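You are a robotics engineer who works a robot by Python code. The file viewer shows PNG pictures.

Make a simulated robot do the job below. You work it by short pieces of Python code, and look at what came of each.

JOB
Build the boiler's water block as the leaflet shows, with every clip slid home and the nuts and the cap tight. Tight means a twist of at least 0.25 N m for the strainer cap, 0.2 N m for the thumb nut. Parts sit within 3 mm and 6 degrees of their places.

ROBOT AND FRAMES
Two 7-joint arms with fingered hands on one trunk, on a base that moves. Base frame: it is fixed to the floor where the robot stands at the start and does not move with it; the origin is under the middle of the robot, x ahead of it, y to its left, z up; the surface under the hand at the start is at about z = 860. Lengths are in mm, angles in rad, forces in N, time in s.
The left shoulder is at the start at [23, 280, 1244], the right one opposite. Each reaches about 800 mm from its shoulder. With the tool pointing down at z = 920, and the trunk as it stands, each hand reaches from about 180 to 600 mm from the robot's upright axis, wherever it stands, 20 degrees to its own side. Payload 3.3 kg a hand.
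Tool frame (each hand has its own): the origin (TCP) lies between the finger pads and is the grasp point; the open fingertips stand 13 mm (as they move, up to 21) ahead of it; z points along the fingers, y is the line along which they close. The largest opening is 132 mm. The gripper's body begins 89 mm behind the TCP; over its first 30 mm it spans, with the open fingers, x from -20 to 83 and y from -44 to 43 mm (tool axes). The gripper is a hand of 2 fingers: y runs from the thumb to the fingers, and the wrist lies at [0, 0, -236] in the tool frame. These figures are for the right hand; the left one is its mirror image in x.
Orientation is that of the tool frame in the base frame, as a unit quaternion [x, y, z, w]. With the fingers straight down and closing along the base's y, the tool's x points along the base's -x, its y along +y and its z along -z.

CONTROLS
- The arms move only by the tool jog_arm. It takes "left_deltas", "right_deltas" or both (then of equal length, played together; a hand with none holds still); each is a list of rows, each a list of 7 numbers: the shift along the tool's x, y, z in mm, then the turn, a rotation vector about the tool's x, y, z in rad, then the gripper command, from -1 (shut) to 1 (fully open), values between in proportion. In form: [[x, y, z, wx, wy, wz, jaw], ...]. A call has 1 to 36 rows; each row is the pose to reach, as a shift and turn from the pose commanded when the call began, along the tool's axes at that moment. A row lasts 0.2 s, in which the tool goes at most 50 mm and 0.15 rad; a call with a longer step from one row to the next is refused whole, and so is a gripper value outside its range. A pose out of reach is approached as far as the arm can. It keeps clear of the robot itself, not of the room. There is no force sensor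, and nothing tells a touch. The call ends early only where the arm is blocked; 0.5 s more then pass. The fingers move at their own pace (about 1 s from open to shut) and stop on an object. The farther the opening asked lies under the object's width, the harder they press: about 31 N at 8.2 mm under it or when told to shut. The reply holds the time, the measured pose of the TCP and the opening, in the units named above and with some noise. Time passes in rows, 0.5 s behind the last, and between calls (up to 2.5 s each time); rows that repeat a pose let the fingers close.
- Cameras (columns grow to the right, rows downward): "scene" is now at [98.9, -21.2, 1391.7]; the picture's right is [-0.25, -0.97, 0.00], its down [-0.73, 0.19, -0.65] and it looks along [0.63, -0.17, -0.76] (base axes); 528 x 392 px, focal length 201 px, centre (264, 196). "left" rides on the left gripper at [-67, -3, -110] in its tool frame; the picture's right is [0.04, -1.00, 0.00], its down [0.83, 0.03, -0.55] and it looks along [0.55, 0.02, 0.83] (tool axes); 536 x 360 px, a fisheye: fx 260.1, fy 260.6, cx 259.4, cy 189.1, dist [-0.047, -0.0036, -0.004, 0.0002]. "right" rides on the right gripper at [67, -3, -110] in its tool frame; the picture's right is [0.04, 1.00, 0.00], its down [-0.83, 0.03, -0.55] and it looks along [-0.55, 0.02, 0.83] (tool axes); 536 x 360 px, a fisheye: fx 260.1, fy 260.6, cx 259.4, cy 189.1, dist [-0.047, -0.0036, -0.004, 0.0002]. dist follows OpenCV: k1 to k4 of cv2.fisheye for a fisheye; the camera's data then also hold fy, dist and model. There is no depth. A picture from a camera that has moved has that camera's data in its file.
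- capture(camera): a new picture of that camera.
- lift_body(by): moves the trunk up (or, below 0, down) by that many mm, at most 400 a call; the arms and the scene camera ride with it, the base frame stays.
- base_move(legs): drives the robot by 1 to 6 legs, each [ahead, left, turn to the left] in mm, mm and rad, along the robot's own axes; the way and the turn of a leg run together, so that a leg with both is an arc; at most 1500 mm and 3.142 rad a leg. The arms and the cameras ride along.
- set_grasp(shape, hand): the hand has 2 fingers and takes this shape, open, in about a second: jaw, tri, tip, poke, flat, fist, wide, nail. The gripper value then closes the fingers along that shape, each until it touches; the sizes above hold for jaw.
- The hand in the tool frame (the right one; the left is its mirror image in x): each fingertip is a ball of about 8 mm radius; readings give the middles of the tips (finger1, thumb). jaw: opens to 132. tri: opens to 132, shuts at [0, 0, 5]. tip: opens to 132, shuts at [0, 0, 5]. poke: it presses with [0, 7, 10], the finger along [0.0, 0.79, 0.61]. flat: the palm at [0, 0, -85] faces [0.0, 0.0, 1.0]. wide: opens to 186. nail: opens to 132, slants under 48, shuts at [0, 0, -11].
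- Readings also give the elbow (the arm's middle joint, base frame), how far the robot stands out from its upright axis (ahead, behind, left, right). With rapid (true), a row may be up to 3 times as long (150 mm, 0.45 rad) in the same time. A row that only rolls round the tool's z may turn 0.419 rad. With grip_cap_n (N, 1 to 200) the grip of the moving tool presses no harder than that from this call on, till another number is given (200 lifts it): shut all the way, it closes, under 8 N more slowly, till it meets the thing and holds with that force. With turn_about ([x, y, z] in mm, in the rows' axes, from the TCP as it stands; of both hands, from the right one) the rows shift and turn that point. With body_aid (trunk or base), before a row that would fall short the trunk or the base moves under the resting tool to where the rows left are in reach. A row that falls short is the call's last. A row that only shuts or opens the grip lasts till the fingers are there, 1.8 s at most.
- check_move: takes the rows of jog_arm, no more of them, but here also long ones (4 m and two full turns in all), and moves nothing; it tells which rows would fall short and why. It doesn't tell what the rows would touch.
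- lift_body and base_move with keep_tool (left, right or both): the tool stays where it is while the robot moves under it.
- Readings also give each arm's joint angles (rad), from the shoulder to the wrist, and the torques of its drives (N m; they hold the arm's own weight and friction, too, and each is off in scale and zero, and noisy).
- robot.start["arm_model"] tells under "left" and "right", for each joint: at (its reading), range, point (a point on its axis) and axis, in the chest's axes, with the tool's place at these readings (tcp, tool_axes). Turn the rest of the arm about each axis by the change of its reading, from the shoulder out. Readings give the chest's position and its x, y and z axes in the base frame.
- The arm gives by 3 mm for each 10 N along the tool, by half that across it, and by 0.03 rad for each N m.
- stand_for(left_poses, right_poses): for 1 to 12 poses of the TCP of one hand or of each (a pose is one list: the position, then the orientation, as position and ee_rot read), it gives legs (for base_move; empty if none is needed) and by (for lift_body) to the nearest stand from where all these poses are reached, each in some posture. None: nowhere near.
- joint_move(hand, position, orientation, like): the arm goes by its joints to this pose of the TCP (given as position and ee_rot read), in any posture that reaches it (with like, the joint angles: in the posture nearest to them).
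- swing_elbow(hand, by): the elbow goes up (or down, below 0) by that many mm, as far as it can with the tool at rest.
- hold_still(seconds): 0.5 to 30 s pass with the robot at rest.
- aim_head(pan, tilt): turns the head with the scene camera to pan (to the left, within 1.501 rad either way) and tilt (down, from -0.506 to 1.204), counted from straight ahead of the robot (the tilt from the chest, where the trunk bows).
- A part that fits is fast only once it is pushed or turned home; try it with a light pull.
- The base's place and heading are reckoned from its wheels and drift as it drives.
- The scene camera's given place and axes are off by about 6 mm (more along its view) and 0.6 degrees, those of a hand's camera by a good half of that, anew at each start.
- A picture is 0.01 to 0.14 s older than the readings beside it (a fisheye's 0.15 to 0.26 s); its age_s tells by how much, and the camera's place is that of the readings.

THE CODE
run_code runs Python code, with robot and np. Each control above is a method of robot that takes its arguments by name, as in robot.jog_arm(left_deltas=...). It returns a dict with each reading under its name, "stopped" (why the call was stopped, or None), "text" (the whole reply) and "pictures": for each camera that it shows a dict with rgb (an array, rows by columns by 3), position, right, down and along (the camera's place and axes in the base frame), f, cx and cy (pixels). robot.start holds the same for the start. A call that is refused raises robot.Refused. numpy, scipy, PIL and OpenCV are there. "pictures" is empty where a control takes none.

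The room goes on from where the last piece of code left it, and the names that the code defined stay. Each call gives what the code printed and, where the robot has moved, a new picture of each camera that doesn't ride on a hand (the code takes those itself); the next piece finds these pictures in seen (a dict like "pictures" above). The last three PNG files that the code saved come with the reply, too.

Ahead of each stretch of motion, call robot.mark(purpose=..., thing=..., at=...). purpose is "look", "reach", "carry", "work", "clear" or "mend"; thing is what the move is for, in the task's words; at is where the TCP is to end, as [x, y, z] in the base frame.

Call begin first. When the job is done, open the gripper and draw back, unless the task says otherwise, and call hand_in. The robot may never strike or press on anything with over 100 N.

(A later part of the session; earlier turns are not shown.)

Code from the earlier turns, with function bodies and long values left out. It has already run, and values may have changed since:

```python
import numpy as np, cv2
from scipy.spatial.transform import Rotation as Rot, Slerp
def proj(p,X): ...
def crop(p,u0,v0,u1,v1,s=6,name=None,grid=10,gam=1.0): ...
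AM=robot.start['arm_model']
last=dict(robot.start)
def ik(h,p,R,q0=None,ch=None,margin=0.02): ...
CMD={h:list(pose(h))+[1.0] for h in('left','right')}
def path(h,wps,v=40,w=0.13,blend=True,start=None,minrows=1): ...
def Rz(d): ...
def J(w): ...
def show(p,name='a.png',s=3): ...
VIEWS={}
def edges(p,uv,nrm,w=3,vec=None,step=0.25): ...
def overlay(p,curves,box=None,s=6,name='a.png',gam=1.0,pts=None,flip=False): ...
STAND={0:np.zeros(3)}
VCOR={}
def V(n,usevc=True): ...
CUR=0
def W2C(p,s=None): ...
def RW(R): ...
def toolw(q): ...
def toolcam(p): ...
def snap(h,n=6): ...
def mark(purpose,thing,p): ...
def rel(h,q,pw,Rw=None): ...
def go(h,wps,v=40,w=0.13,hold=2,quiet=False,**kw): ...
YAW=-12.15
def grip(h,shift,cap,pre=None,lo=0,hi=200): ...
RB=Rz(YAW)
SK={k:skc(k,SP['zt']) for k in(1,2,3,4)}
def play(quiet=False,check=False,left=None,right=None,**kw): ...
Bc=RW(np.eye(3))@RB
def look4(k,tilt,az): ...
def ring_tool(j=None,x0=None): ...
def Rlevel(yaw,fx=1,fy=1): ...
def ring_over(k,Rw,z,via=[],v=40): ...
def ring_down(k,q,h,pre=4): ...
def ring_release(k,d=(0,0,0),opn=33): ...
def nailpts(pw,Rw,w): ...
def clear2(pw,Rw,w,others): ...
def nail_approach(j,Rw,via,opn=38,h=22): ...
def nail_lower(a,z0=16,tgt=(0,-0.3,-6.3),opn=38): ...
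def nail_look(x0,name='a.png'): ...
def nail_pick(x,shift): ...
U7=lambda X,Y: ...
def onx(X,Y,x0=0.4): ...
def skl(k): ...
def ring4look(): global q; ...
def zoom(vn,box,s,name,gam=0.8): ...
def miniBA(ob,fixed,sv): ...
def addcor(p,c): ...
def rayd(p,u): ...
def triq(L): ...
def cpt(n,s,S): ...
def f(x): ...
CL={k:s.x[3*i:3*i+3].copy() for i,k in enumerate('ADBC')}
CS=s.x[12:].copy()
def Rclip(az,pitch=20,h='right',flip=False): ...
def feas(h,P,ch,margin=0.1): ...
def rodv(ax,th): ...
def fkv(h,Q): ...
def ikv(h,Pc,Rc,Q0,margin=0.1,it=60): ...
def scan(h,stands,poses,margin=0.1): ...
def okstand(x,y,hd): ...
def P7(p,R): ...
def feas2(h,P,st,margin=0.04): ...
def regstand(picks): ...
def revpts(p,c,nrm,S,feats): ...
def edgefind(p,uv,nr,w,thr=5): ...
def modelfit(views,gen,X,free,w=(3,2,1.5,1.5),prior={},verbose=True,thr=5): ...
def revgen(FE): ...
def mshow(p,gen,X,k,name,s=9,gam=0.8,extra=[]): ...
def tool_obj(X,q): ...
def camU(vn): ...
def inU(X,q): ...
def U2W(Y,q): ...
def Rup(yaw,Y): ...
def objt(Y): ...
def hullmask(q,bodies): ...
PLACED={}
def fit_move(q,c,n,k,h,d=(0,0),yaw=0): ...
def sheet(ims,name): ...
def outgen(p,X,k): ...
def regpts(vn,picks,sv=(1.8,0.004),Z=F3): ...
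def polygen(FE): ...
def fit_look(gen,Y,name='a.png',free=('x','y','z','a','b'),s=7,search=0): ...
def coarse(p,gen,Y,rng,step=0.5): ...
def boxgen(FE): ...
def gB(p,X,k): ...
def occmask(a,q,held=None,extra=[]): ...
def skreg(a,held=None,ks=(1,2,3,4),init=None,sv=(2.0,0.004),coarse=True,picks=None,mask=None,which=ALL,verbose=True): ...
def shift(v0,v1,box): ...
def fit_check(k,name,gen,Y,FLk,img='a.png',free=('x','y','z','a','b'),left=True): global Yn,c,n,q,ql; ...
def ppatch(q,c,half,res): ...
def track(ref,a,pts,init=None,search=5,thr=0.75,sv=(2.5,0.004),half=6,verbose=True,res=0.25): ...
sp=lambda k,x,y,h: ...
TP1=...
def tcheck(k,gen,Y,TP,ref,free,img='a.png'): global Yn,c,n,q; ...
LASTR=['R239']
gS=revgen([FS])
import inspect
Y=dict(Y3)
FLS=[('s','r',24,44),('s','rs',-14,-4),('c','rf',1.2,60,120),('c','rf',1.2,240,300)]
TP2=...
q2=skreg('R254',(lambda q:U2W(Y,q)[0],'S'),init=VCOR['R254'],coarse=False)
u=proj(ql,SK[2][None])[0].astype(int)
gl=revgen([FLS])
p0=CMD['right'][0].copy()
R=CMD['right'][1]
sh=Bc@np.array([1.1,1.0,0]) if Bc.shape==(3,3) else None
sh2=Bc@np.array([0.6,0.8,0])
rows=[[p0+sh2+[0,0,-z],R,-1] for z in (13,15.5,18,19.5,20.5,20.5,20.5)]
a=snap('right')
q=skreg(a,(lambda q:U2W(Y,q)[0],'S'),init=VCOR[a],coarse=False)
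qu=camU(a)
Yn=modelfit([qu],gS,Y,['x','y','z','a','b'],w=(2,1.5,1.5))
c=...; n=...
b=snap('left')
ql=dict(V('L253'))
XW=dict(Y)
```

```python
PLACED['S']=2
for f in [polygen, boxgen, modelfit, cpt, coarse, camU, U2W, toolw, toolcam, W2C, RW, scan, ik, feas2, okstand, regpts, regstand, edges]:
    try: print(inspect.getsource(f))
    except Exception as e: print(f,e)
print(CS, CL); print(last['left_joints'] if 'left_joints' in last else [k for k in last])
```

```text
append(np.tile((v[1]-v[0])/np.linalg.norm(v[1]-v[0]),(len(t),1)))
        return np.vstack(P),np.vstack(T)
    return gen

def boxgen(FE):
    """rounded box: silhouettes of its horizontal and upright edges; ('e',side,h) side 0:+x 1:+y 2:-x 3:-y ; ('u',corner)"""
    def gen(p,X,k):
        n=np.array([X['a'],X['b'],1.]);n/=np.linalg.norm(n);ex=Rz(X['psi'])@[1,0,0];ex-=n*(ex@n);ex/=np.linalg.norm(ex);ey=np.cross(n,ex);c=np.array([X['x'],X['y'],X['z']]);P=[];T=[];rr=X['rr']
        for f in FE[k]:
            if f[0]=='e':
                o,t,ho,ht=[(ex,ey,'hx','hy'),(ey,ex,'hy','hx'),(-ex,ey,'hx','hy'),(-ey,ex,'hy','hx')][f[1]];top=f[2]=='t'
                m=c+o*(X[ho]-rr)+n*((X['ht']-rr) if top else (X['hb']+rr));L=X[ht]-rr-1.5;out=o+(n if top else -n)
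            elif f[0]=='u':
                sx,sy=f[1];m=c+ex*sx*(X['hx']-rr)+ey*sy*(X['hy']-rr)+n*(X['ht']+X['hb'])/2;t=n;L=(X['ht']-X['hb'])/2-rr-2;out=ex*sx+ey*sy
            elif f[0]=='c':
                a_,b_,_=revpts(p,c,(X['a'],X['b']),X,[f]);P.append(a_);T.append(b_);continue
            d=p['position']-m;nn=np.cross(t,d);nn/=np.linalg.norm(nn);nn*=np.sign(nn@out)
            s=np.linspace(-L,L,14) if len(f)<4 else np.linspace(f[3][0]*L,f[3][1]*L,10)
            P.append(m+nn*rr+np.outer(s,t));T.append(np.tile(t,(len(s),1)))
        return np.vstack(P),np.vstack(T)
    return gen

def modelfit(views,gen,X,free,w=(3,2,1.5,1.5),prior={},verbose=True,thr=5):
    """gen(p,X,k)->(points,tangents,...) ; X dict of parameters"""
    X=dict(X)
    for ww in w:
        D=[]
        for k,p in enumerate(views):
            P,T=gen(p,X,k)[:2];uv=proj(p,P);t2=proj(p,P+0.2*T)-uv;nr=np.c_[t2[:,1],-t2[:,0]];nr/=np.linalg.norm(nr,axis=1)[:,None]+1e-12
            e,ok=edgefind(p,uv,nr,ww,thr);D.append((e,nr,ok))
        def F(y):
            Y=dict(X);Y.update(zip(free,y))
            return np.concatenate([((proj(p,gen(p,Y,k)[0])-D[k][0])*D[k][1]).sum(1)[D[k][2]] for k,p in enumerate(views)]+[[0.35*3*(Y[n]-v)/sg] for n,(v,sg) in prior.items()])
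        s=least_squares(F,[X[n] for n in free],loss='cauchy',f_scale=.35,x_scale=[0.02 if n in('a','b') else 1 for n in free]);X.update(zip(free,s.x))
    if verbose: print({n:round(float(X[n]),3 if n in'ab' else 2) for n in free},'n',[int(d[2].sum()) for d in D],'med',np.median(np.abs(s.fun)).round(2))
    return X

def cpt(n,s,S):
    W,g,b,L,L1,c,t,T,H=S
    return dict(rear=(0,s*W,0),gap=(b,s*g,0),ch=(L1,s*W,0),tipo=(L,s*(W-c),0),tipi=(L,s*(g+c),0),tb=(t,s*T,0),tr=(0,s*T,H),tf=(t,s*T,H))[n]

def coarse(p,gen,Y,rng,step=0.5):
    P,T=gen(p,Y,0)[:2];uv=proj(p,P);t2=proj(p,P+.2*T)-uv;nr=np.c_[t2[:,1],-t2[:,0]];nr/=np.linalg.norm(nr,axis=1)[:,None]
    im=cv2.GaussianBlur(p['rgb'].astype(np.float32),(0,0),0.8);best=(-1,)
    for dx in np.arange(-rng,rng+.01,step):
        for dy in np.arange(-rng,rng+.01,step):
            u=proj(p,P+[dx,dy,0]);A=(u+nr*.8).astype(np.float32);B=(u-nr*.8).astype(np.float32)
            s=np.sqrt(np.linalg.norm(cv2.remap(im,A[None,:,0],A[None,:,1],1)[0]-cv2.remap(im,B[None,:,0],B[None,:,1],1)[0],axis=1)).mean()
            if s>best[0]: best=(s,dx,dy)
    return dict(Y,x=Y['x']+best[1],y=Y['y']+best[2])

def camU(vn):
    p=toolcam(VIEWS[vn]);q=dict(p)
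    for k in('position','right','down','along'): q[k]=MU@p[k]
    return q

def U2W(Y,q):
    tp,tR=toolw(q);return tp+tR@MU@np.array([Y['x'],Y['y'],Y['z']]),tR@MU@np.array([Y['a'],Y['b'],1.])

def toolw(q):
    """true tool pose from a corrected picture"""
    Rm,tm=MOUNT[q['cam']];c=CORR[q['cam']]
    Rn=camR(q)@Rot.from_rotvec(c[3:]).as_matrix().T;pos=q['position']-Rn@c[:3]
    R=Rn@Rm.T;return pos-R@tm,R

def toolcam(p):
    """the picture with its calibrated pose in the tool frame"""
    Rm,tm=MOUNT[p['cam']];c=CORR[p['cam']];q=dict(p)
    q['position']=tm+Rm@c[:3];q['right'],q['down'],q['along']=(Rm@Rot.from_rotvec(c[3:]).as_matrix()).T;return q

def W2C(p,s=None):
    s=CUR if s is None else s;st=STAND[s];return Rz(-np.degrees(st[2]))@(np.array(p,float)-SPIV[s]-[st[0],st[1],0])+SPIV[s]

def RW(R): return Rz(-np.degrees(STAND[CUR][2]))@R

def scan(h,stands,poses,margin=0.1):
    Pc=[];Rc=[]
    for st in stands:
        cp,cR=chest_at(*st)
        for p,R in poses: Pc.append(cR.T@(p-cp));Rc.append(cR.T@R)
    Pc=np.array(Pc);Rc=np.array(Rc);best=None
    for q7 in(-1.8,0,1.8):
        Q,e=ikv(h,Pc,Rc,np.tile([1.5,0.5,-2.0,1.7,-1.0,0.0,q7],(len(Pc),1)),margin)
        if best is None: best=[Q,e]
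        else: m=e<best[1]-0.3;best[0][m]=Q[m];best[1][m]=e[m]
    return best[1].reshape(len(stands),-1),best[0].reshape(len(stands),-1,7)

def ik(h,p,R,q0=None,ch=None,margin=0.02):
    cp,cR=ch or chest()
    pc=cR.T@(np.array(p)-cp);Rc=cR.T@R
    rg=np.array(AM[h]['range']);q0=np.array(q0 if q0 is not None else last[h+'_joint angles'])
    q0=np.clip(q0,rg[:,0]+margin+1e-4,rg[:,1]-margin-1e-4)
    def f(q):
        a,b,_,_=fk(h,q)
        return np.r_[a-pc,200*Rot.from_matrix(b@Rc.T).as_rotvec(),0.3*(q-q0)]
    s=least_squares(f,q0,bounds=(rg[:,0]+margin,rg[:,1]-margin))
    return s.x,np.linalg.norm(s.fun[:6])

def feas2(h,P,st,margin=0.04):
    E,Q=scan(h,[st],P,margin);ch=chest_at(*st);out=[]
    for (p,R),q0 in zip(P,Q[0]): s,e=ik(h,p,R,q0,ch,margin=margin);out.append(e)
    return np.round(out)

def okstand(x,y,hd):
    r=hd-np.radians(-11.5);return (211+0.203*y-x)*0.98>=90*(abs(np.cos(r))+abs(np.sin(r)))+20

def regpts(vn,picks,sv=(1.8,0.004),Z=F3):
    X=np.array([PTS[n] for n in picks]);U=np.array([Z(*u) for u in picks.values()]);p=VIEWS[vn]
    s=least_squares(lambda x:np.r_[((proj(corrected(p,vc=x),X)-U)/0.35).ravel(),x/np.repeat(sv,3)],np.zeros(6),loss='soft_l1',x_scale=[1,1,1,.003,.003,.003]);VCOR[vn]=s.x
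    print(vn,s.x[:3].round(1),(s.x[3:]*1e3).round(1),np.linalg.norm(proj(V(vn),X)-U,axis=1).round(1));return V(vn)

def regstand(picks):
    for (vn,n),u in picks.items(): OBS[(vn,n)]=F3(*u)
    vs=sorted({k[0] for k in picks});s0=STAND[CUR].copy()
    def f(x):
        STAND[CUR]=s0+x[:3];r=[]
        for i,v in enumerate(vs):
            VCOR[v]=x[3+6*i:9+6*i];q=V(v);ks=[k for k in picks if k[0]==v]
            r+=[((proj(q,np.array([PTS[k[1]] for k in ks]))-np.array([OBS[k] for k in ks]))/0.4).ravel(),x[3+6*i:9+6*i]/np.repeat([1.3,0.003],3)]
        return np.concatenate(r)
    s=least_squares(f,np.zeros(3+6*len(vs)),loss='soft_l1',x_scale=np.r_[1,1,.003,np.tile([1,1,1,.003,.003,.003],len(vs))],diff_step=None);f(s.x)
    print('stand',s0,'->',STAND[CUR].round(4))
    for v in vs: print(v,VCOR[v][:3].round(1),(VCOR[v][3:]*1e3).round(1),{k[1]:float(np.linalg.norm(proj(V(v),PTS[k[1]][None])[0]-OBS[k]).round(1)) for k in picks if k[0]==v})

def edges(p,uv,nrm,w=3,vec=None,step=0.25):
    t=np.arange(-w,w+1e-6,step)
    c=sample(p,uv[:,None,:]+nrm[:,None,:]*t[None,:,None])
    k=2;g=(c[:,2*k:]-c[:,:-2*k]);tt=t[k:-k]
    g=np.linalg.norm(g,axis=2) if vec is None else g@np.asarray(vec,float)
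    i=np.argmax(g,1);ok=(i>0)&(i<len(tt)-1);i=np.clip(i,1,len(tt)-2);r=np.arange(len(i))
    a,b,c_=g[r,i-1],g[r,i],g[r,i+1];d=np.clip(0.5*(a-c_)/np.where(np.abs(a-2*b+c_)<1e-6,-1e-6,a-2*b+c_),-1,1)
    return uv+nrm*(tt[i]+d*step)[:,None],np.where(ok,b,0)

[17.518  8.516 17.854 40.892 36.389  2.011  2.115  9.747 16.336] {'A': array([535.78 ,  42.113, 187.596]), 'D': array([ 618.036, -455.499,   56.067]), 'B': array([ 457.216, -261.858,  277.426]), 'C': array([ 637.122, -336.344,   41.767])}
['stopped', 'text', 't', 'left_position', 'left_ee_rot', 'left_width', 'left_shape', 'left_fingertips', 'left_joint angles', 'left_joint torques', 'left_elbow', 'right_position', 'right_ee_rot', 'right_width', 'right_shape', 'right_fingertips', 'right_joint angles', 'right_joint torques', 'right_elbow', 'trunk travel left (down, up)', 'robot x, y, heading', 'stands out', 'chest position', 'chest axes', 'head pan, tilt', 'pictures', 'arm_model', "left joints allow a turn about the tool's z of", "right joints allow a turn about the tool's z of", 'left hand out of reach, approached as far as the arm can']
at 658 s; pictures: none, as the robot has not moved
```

```python
print(last['left_joint angles'], AM['left']['range'], last["left joints allow a turn about the tool's z of"], last["right joints allow a turn about the tool's z of"])
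def gripP(c,hh=12,pitch=17,h='left',flip=True,ztop=862.7):
    az=c[2];d=Rz(az)@[1,0,0];R=Rclip(az,pitch,h,flip);ball=np.r_[c[0],c[1],ztop+hh]+d*1.05
    return ball-R@[0,0,4.5],R
pA,RA=gripP(CL['A']);print(pA,RA[:,2])
def sockP(k,x,dh=0,hh=12,pitch=17,h='left',flip=True):
    c=sp(k,x,0,0);return gripP((c[0],c[1],YAW),hh,pitch,h,flip,ztop=SK[k][2]-6.3+2.1+dh)
q0=np.array(last['left_joint angles'])
seq=[(CMD['left'][0],CMD['left'][1])]+[(W2C(p),RW(R)) for p,R in [(pA*0.5+CMD['left'][0]*0.5+[0,0,20],Rclip(120,8,'left',True)),(pA+[0,0,60],RA),(pA,RA),(pA+[-20,-20,90],Rclip(160,17,'left',True)),(np.array([450,-40,1040]),Rclip(110,10,'left',True)),(np.array([380,-80,1040]),Rclip(50,10,'left',True)),(np.array([300,-80,1020]),Rclip(0,17,'left',True)),sockP(1,-60,30),sockP(1,-60),sockP(1,-26)]]
for p,R in seq:
    q0,e=ik('left',p,R,q0);print(p.round(),q0.round(2),round(e,1))
```

```text
[1.847, 0.421, -2.061, 1.888, -1.134, 0.122, -0.363] [[-1.15192, 2.96706], [-0.40143, 2.56563], [-2.56563, 2.56563], [0.03491, 2.51327], [-1.46608, 1.46608], [-2.00713, 2.00713], [-3.00197, 3.00197]] [2.793, -3.316] [2.793, -2.094]
[536.044  42.148 879.003] [-0.29  -0.039 -0.956]
[ 484.   55. 1042.] [ 1.84  0.41 -2.06  1.87 -1.13  0.13 -0.37] 0.0
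[512.  48. 980.] [ 1.6   0.23 -2.02  1.39 -1.27  0.17  0.44] 0.0
[537.  42. 939.] [ 1.4   0.12 -2.01  0.67 -1.3   0.5   1.05] 0.0
[537.  42. 879.] [ 1.28 -0.02 -2.4   0.46 -0.98  0.8   1.2 ] 0.0
[517.  22. 969.] [ 1.6  -0.01 -2.36  0.93 -1.09  0.71  0.98] 0.0
[ 451.  -40. 1040.] [ 1.89 -0.14 -2.24  1.45 -1.04  0.51  0.67] 0.0
[ 381.  -80. 1040.] [ 2.03 -0.37 -2.21  1.68 -0.91  0.36  0.06] 0.0
[ 301.  -80. 1020.] [ 1.67 -0.38 -1.86  1.95 -1.45 -0.17 -0.48] 11.5
[290. -79. 966.] [ 1.46 -0.38 -1.97  1.89 -1.45 -0.41 -0.7 ] 9.6
[290. -79. 936.] [ 1.34 -0.38 -2.03  1.79 -1.45 -0.5  -0.77] 7.1
[323. -86. 936.] [ 1.37 -0.35 -2.02  1.71 -1.41 -0.48 -0.88] 0.0
at 658 s; pictures: none, as the robot has not moved
```

```python
print(last['chest position'], last['trunk travel left (down, up)'], last['robot x, y, heading'], STAND[CUR])
def sockset(k,h,flip=True,pitch=17): return [sockP(k,-64,25,pitch=pitch,h=h,flip=flip),sockP(k,-64,pitch=pitch,h=h,flip=flip),sockP(k,-26,pitch=pitch,h=h,flip=flip)]
def pickset(nm,h,flip=True,pitch=17):
    p,R=gripP(CL[nm],pitch=pitch,h=h,flip=flip);return [(p+[0,0,50],R),(p,R)]
for st in [(73.1,-15.2,-0.337,120),(73.1,-15.2,-0.337,160),(73.1,-15.2,-0.337,80),(0,-110,0.25,120),(30,-60,-0.1,120),(40,-15,-0.337,120)]:
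    try: print(st,'L sock1',feas2('left',sockset(1,'left'),st),'pickA',feas2('left',pickset('A','left'),st), 'R sock1',feas2('right',sockset(1,'right'),st))
    except Exception as e: print(st,e)
```

```text
[78.7, -16.8, 1366.4] [-650.0, 111.0] [73.1, -15.5, -0.337] [-1.296 -0.577  0.002]
(73.1, -15.2, -0.337, 120) L sock1 [11.  0.  0.] pickA [0. 0.] R sock1 [0. 0. 0.]
(73.1, -15.2, -0.337, 160) L sock1 [0. 0. 0.] pickA [0. 3.] R sock1 [0. 0. 0.]
(73.1, -15.2, -0.337, 80) L sock1 [17. 17. 12.] pickA [0. 0.] R sock1 [22.  7.  0.]
(0, -110, 0.25, 120) L sock1 [0. 0. 0.] pickA [ 99. 110.] R sock1 [0. 0. 0.]
(30, -60, -0.1, 120) L sock1 [0. 0. 0.] pickA [34. 43.] R sock1 [1. 0. 0.]
(40, -15, -0.337, 120) L sock1 [5. 0. 0.] pickA [0. 9.] R sock1 [0. 0. 0.]
at 658 s; pictures: none, as the robot has not moved
```

```python
for st in [(0,-110,0.25,120),(0,-110,0.25,150),(10,-130,0.25,130),(0,-140,0.2,130),(20,-100,0.25,140),(0,-120,0.15,140)]:
    print(st,okstand(*st[:3]),'L1',feas2('left',sockset(1,'left'),st),'R',[feas2('right',sockset(k,'right'),st).tolist() for k in(1,2,3,4)],[feas2('right',pickset(n,'right'),st).tolist() for n in 'BCD'])
```

```text
(0, -110, 0.25, 120) True L1 [0. 0. 0.] R [[0.0, 0.0, 0.0], [0.0, 0.0, 0.0], [0.0, 0.0, 0.0], [0.0, 0.0, 0.0]] [[0.0, 0.0], [0.0, 0.0], [0.0, 11.0]]
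(0, -110, 0.25, 150) True L1 [0. 0. 0.] R [[0.0, 0.0, 0.0], [0.0, 0.0, 0.0], [0.0, 0.0, 0.0], [0.0, 0.0, 0.0]] [[0.0, 0.0], [0.0, 8.0], [1.0, 17.0]]
(10, -130, 0.25, 130) True L1 [0. 0. 0.] R [[9.0, 0.0, 0.0], [0.0, 0.0, 0.0], [0.0, 0.0, 0.0], [0.0, 0.0, 0.0]] [[0.0, 0.0], [0.0, 0.0], [0.0, 1.0]]
(0, -140, 0.2, 130) True L1 [0. 0. 0.] R [[0.0, 0.0, 0.0], [0.0, 0.0, 0.0], [0.0, 0.0, 0.0], [0.0, 0.0, 0.0]] [[0.0, 0.0], [0.0, 11.0], [0.0, 14.0]]
(20, -100, 0.25, 140) True L1 [0. 0. 0.] R [[0.0, 0.0, 0.0], [0.0, 0.0, 0.0], [0.0, 0.0, 0.0], [0.0, 0.0, 0.0]] [[0.0, 0.0], [0.0, 0.0], [0.0, 3.0]]
(0, -120, 0.15, 140) True L1 [0. 0. 0.] R [[0.0, 0.0, 0.0], [0.0, 0.0, 0.0], [0.0, 0.0, 0.0], [0.0, 0.0, 0.0]] [[0.0, 0.0], [8.0, 23.0], [12.0, 27.0]]
at 658 s; pictures: none, as the robot has not moved
```

```python
NST=(20,-120,0.28,120)
print(okstand(*NST[:3]),'L1',feas2('left',sockset(1,'left'),NST),'R',[feas2('right',sockset(k,'right'),NST).tolist() for k in(2,3,4)],[feas2('right',pickset(n,'right'),NST).tolist() for n in 'BCD'])
pr,Rr=CMD['right'][0].copy(),CMD['right'][1]
rel_rows=[[pr+[0,0,3.5],Rr,-1],[pr+[0,0,4],Rr,J(38)],[pr+[0,0,4],Rr,J(38)]]
endR=np.array([245,-265,1045.])
sR=path('right',[(pr+[0,0,50],Rr,J(38)),(pr+[-15,-15,85],Rr,J(38)),(endR,Rr,J(36))],v=32,start=rel_rows[-1])
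preA=W2C(pA-RA[:,2]*50);RAc=RW(RA)
sL=path('left',[(0.5*(CMD['left'][0]+preA)+[0,0,25],RW(Rclip(122,8,'left',True)),J(70)),(preA,RAc,J(36))],v=35,w=0.14)
print(len(sR),len(sL))
play(right=rel_rows+sR,left=sL+[sL[-1]]*2,check=True)
mark('clear','pressure sensor',endR)
play(right=rel_rows+sR[:3])
mark('reach','clip',preA)
play(right=sR[3:],left=sL+[sL[-1]]*2)
a=snap('left');b=snap('right')
show(a) if False else None
sheet([crop(VIEWS[a],0,0,536,360,s=3,grid=0).rotate(180)],'a.png')
sheet([crop(VIEWS[b],0,0,536,360,s=3,grid=0).rotate(180)],'b.png')
```

```text
True L1 [0. 0. 0.] R [[0.0, 0.0, 0.0], [0.0, 0.0, 0.0], [0.0, 0.0, 0.0]] [[0.0, 0.0], [0.0, 0.0], [0.0, 0.0]]
9 19
every row is in reach
left fingertips at the last pose, as now bent (base frame): [[561.0, -29.0, 922.0], [542.0, 118.0, 922.0]]
right fingertips at the last pose, as now bent (base frame): [[229.0, -258.0, 1041.0], [258.0, -273.0, 1042.0]]
t=660.0 stopped=None
 right p=[ 335.1 -150.3 1015.2] err=[ 0.9 -1.3  0.3] rot_err=[-0.001  0.    -0.001] w=36.9 q=[ 1.68 -0.1  -1.9   1.76 -1.23  0.05  0.42]
t=665.3 stopped=None
 left p=[553.6  41.9 925.8] err=[ 1.6 -1.6 -1. ] rot_err=[-0.003 -0.001 -0.004] w=36.4 q=[ 1.37 -0.   -2.24  0.44 -1.22  0.74  1.  ]
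 right p=[ 243.7 -265.1 1045.1] err=[-1.3 -0.1  0.1] rot_err=[0.002 0.002 0.004] w=36.1 q=[ 1.82  0.33 -1.94  2.39 -1.22 -0.04  0.57]
pic-reading [ 0.9 -0.3 -0.6]
L260
pic-reading [ 0.7 -0.3  0.1]
R261
at 665 s; pictures: scene, a.png, b.png
```

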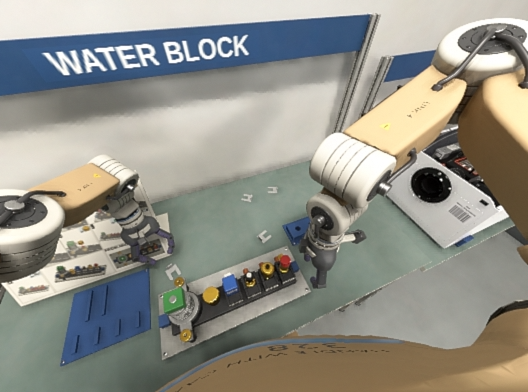

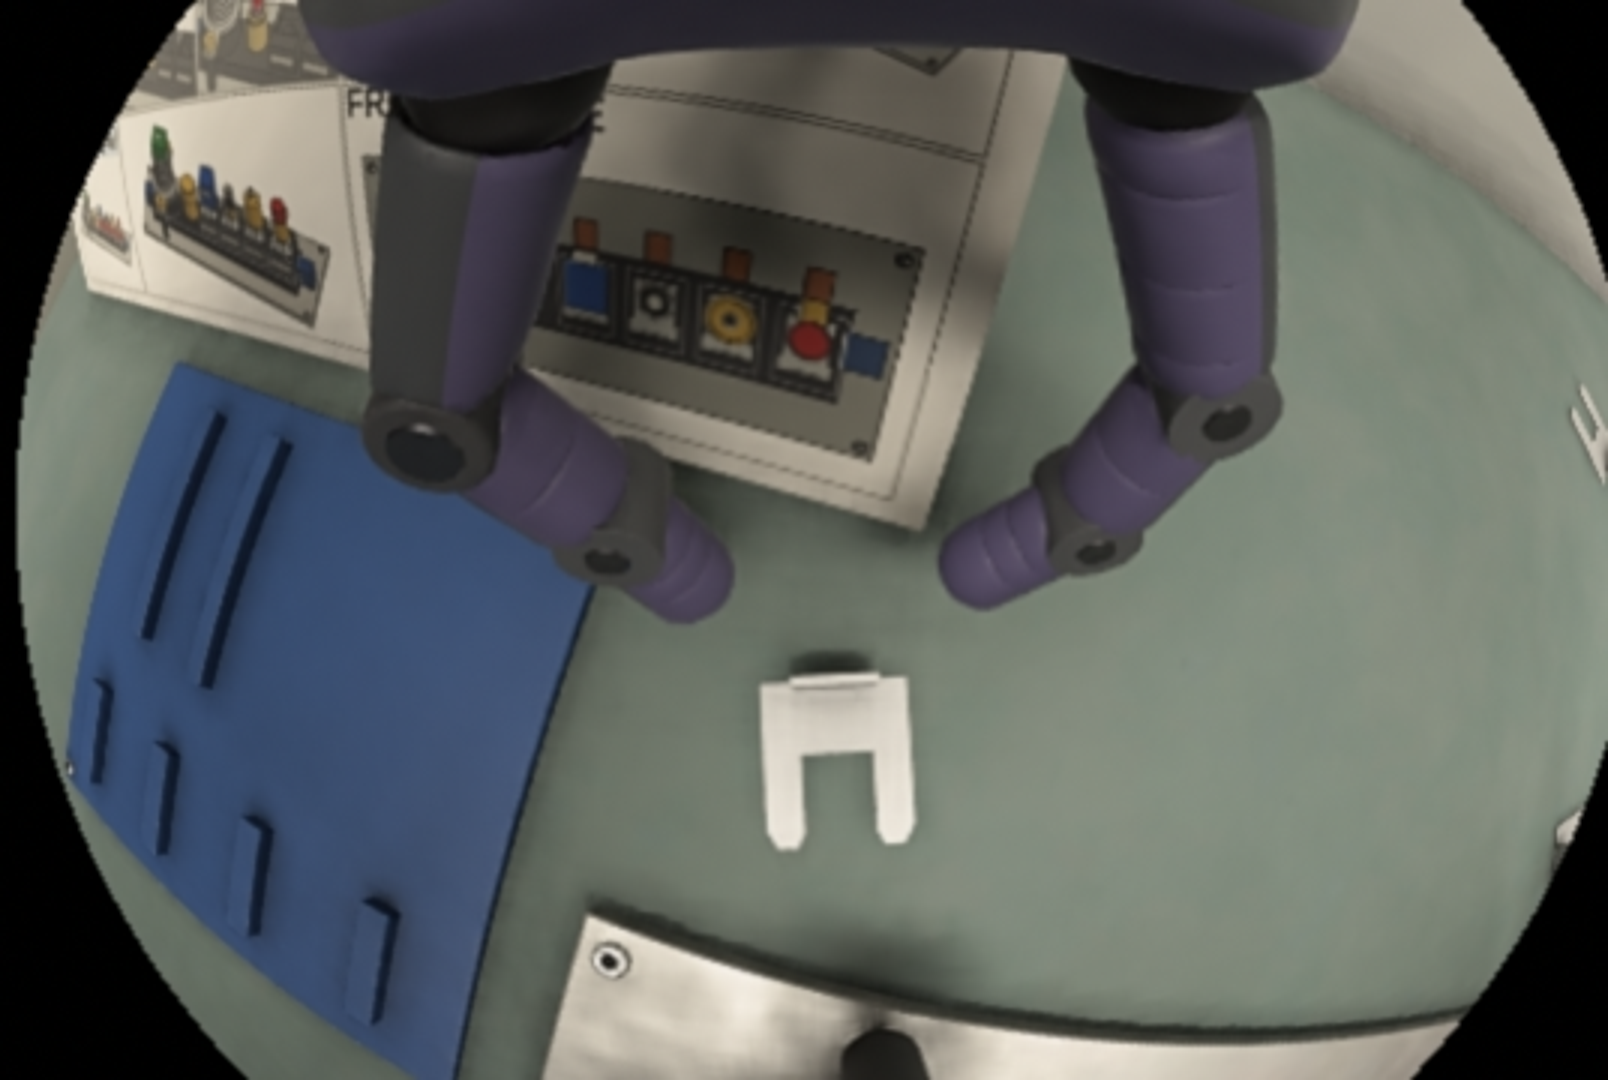

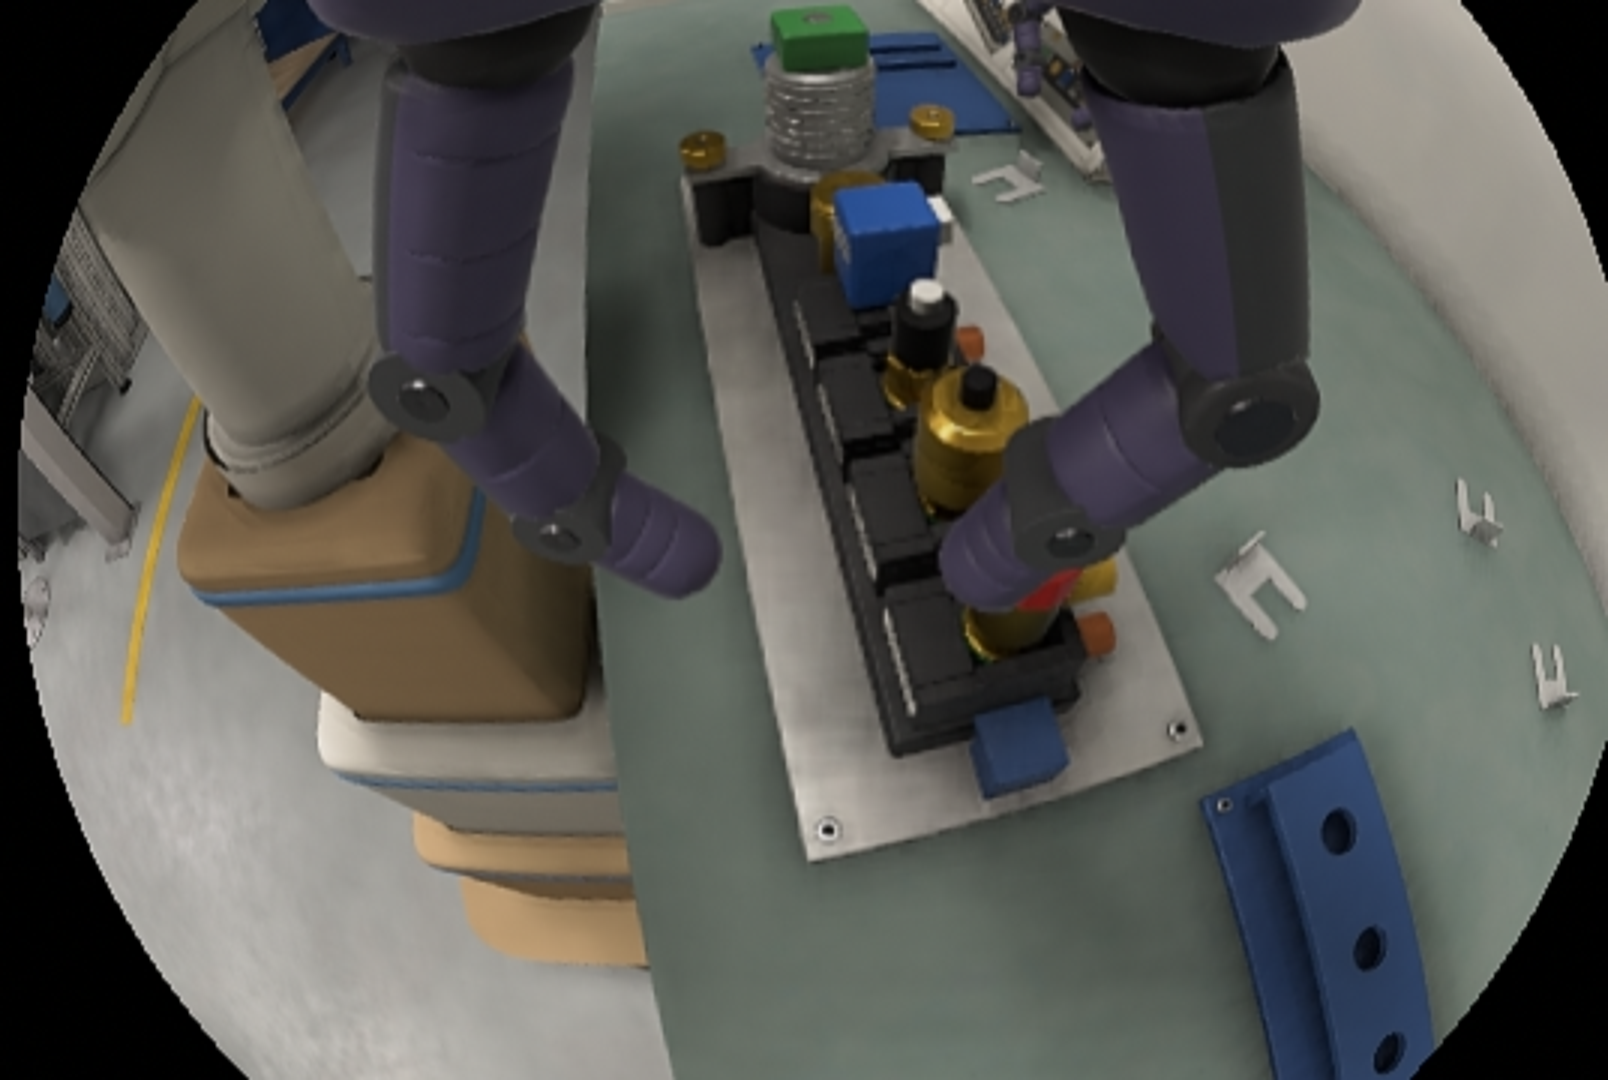

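```python
def clipframe(X):
    n=np.array([X['a'],X['b'],1.]);n/=np.linalg.norm(n);ex=Rz(X['psi'])@[1,0,0];ex-=n*(ex@n);ex/=np.linalg.norm(ex);return np.array([X['x'],X['y'],X['z']]),np.c_[ex,np.cross(n,ex),n]
def clipgen(parts=('out','in','gap','tip','rear','tabtop'),S=None):
    def gen(p,X,k):
        W,g,b,L,L1,c,t,T,H=CS if S is None else S
        o,F=clipframe(X);cam=F.T@(p['position']-o);P=[];TT=[]
        def seg(A,B,nrm,N,sil=True,m=.1):
            A=np.array(A,float);B=np.array(B,float)
            if sil and np.dot(nrm,cam-(A+B)/2)>0: A[2]-=t;B[2]-=t
            s=np.linspace(m,1-m,N)[:,None];P.append(o+(A+(B-A)*s)@F.T);d=F@(B-A);TT.append(np.tile(d/np.linalg.norm(d),(N,1)))
        for s in(1,-1):
            if 'out' in parts: seg((0,s*W,0),(L1,s*W,0),(0,s,0),16,m=.06)
            if 'outf' in parts: seg((12,s*W,0),(L1,s*W,0),(0,s,0),14,m=.06)
            if 'in' in parts: seg((b,s*g,0),(L1,s*g,0),(0,-s,0),9)
            if 'tip' in parts: seg((L,s*(g+c),0),(L,s*(W-c),0),(1,0,0),5,m=.25)
            if 'rear' in parts: seg((0,s*(T+1),0),(0,s*W,0),(-1,0,0),4,m=.25)
            if 'tabside' in parts: seg((0,s*T,9),(0,s*T,H),(0,s,0),4,sil=False,m=.2)
        if 'gap' in parts: seg((b,-g,0),(b,g,0),(1,0,0),10,m=.15)
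        if 'tabtop' in parts: xx=0 if cam[0]>0 else t;seg((xx,-T,H),(xx,T,H),(-1,0,0),10,sil=False,m=.15)
        return np.vstack(P),np.vstack(TT)
    return gen
gC=clipgen()
aA='L260';q=V(aA)
X=dict(x=CL['A'][0],y=CL['A'][1],z=862.7,psi=CL['A'][2],a=0,b=0)
X=coarse(q,gC,X,6);X=modelfit([q],gC,X,['x','y','psi'],w=(2,1.5,1.5));X2=modelfit([q],gC,X,['x','y','z','psi'],w=(1.5,1.5))
i1=mshow(q,gC,X,0,None,s=11)
i2=crop(q,250,228,360,295,s=9,grid=0).rotate(180)
sheet([i1,i2],'a.png')
```

```text
{'x': 536.24, 'y': 40.28, 'psi': 187.81} n [88] med 0.32
{'x': 536.21, 'y': 40.33, 'z': 865.16, 'psi': 187.82} n [88] med 0.21
at 665 s; pictures: a.png
```

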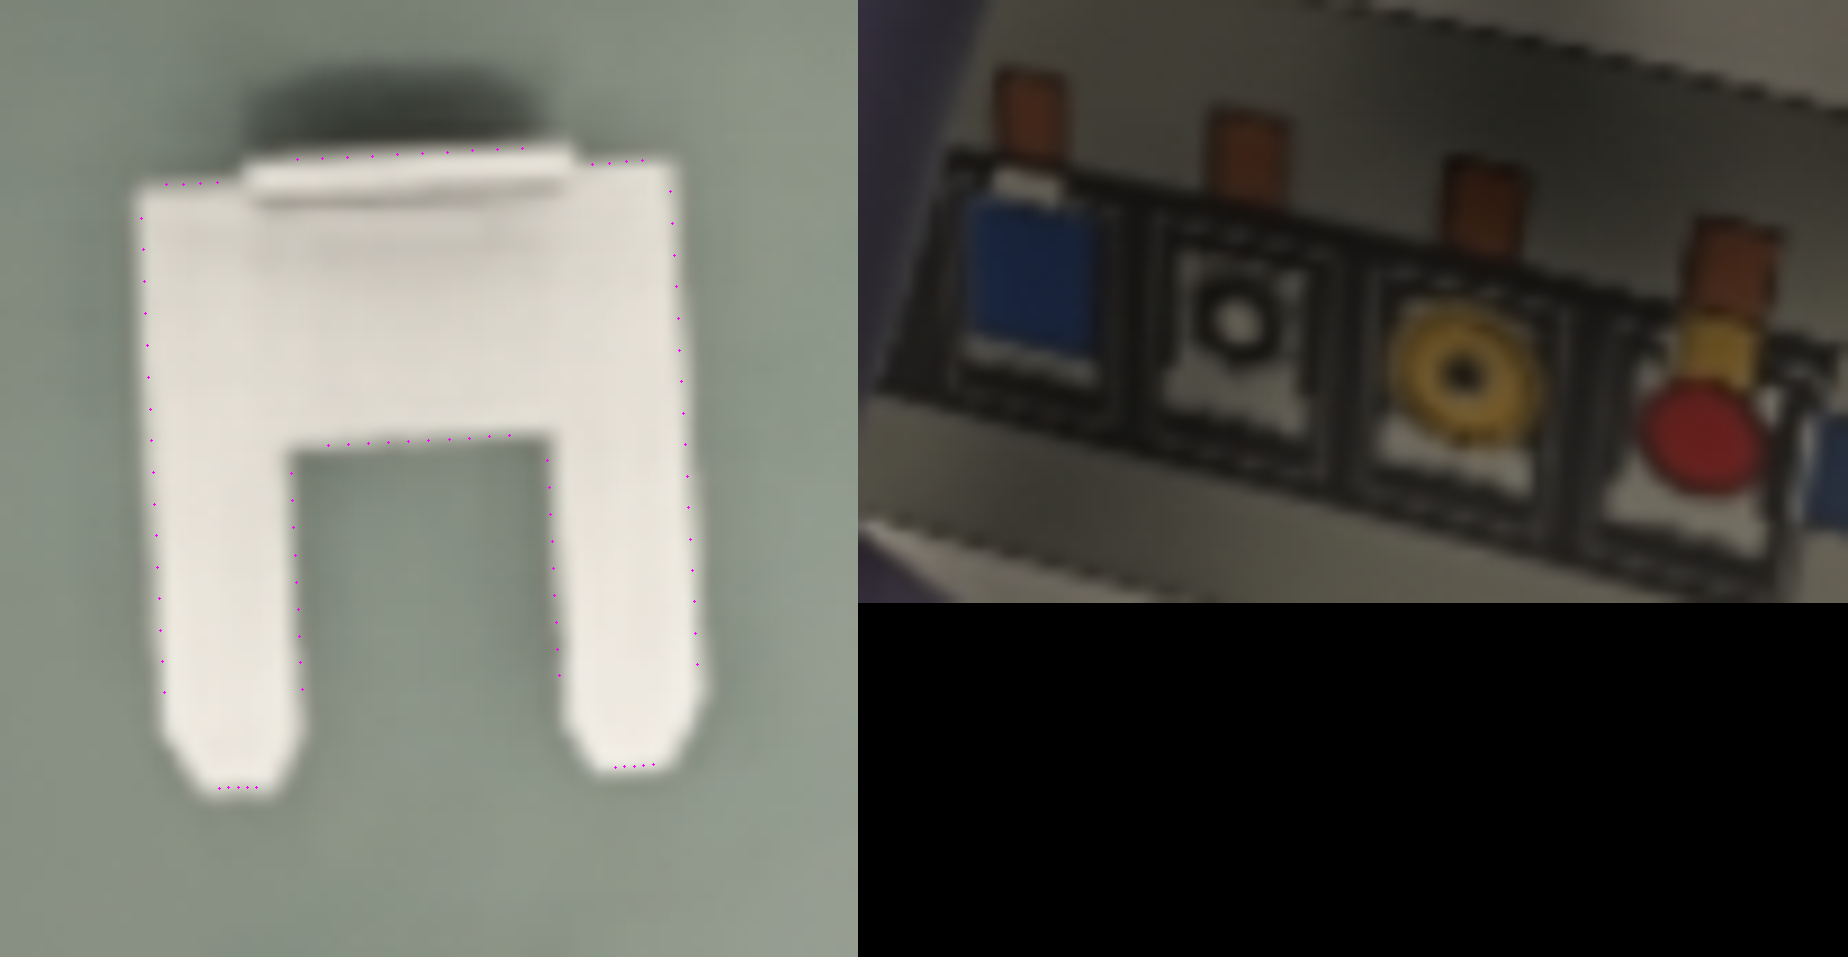

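```python
print(last['left_fingertips'])
cA=(X['x'],X['y'],X['psi']);pA,RA=gripP(cA,hh=12.5)
p,R=rel('left',q,pA-RA[:,2]*12,RA);print(p-CMD['left'][0],Rot.from_matrix(R@CMD['left'][1].T).as_rotvec())
mark('reach','clip',p+R[:,2]*12)
go('left',[(p,R,J(34))],v=14,hold=3)
aA2=snap('left');q=V(aA2)
X=coarse(q,gC,X,4);X=modelfit([q],gC,X,['x','y','psi'],w=(2,1.5,1.5));X2=modelfit([q],gC,X,['x','y','z','psi'],w=(1.5,1.5))
tp,tR=toolw(q);tips=np.array(last['left_fingertips']);print(tips)
o,F=clipframe(X);tw=tp+tips@tR.T;print('tips in clip frame',((tw-o)@F).round(1),'axis',(F.T@tR[:,2]).round(3))
b=snap('right')
uv=proj(q,gC(q,X,0)[0]);sph=np.vstack([proj(q,t_+8.3*(np.outer(np.cos(np.linspace(0,6.28,30)),q['right'])+np.outer(np.sin(np.linspace(0,6.28,30)),q['down']))) for t_ in tw])
overlay(q,[uv,sph],box=(190,70,330,200),s=8,name='a.png',flip=True,gam=0.9)
```

```text
[[0.9, 26.3, 5.0], [0.0, -26.1, 4.1]]
[-12.627  -1.464 -34.545] [0.002 0.001 0.008]
t=667.1 stopped=None
 left p=[540.3  40.9 891.1] err=[ 1.  -1.2 -1.2] rot_err=[-0.002 -0.    -0.005] w=35.0 q=[ 1.29 -0.01 -2.23  0.41 -1.16  0.7   1.03]
pic-reading [ 0.6 -0.9  0.2]
L262
{'x': 536.34, 'y': 39.18, 'psi': 188.22} n [88] med 0.31
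{'x': 536.2, 'y': 39.12, 'z': 864.4, 'psi': 187.79} n [88] med 0.18
[[  0.3  24.4   5.7]
 [  0.  -26.1   4.1]]
tips in clip frame [[ -1.5  23.   23. ]
 [ -2.  -27.5  24.5]] axis [ 0.294 -0.001 -0.956]
pic-reading [ 0.7 -0.4  0.2]
R263
at 667 s; pictures: scene, a.png
```

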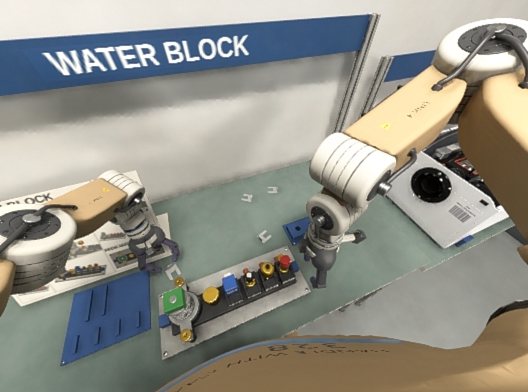

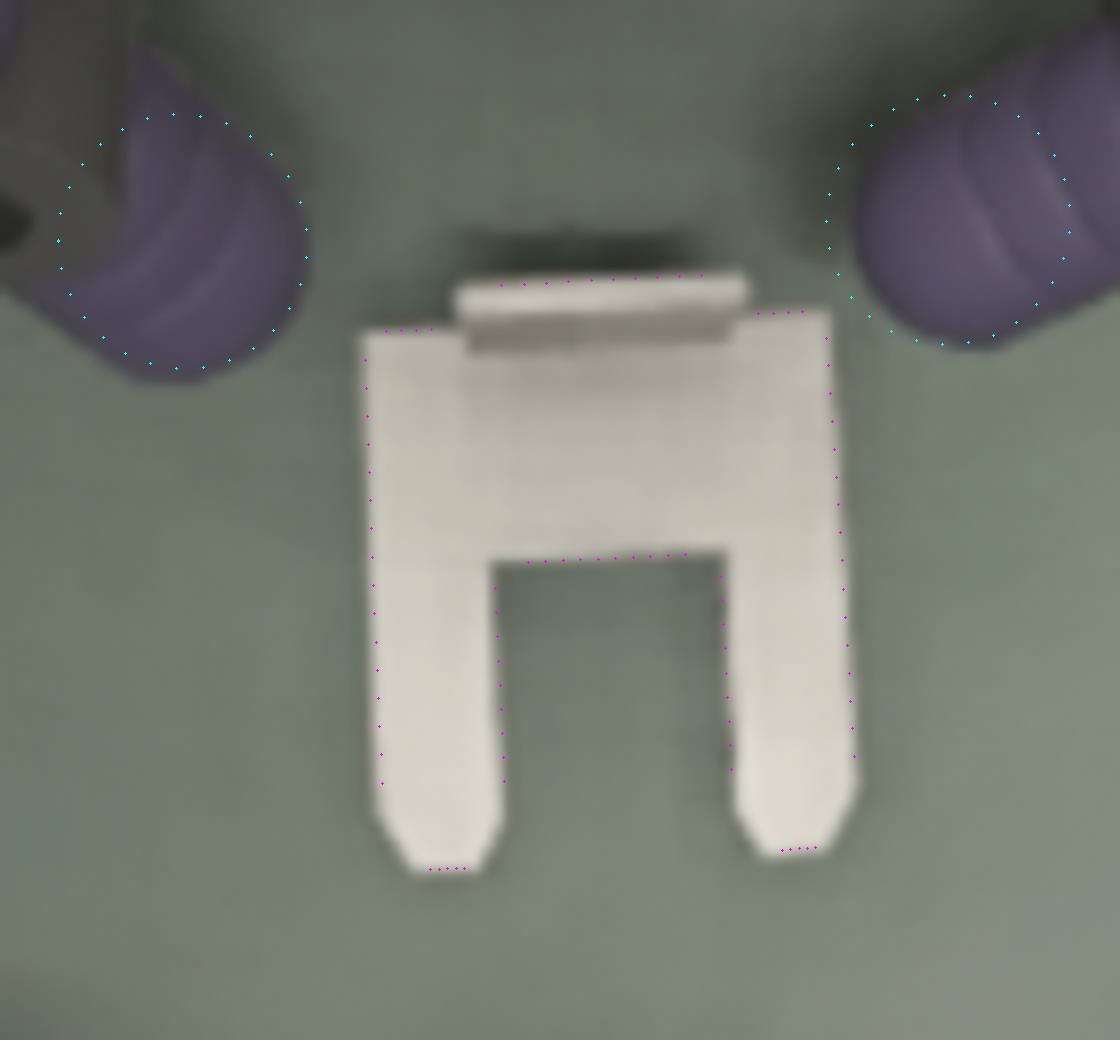

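```python
def cliplook(h,X,name='a.png',free=('x','y','psi'),gen=None,rng=3,box=(190,70,330,200)):
    gen=gen or gC
    a=snap(h);q=V(a)
    if rng: X=coarse(q,gen,X,rng)
    X=modelfit([q],gen,X,list(free),w=(2,1.5,1.5));X2=modelfit([q],gen,X,['x','y','z','psi'],w=(1.5,1.5))
    tp,tR=toolw(q);tips=np.array(last[h+'_fingertips']);o,F=clipframe(X);tw=tp+tips@tR.T
    print(tips.tolist(),'tips in clip frame',((tw-o)@F).round(1).tolist(),'axis',(F.T@tR[:,2]).round(3),'y',(F.T@tR[:,1]).round(3))
    th=np.linspace(0,6.28,36);sph=[]
    for t_ in tw:
        d=t_-q['position'];d/=np.linalg.norm(d);e1=np.cross(d,q['down']);e1/=np.linalg.norm(e1);e2=np.cross(d,e1);sph.append(proj(q,t_+8.3*(np.outer(np.cos(th),e1)+np.outer(np.sin(th),e2))))
    overlay(q,[proj(q,gen(q,X,0)[0]),np.vstack(sph)],box=box,s=8,name=name,flip=True,gam=0.9);return a,X
p=CMD['left'][0]+RW(np.eye(3))@F@np.array([2.4,1.3,-11.0])
go('left',[(p,None,J(32))],v=6,hold=3)
aA3,X=cliplook('left',X)
```

```text
t=668.7 stopped=None
 left p=[538.8  39.4 878.7] err=[ 1.7 -1.  -2.6] rot_err=[-0.002 -0.    -0.005] w=32.0 q=[ 1.26 -0.04 -2.32  0.39 -1.08  0.76  1.09]
pic-reading [ 1.2 -0.7  0.9]
L264
{'x': 536.86, 'y': 40.01, 'psi': 188.26} n [88] med 0.34
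{'x': 536.78, 'y': 39.93, 'z': 864.04, 'psi': 187.81} n [88] med 0.18
[[0.0, 24.3, 4.2], [-0.2, -25.4, 5.3]] tips in clip frame [[0.4, 24.9, 12.4], [0.5, -24.8, 11.4]] axis [ 0.294 -0.002 -0.956] y [0.009 1.    0.001]
at 669 s; pictures: scene, a.png
```

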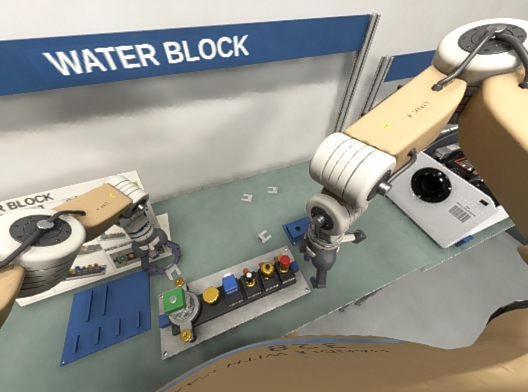

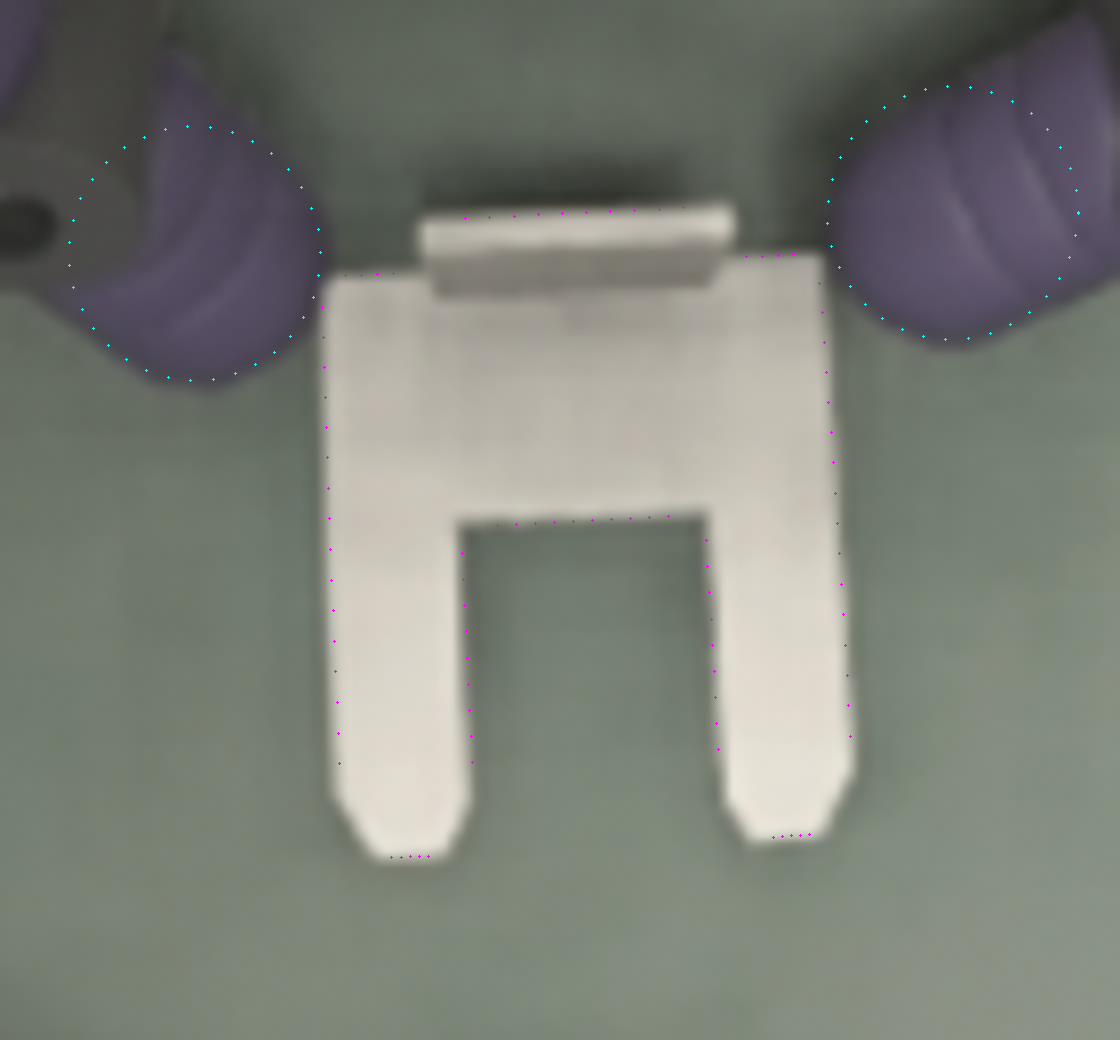

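```python
p1=grip('left',[0,0,0],16,lo=10,hi=24)
gH=clipgen(('outf','in','gap','tip','tabtop'))
aA4,X4=cliplook('left',X,gen=gH)
```

```text
t=670.2 stopped=None
 left p=[538.7  39.4 878.6] err=[ 1.6 -1.  -2.7] rot_err=[-0.002 -0.    -0.005] w=16.0 q=[ 1.26 -0.04 -2.32  0.39 -1.08  0.76  1.09]
[[0.2, 15.7, 5.7], [0.1, -14.3, 4.1]]
pic-reading [ 1.3 -0.7  0.9]
L265
{'x': 537.46, 'y': 38.58, 'psi': 187.41} n [76] med 0.27
{'x': 537.36, 'y': 38.33, 'z': 863.87, 'psi': 186.89} n [76] med 0.17
[[0.2, 15.7, 5.7], [0.1, -14.3, 4.1]] tips in clip frame [[0.8, 14.8, 10.8], [0.6, -15.2, 12.4]] axis [ 0.294  0.002 -0.956] y [-0.006  1.     0.001]
at 670 s; pictures: scene, a.png
```

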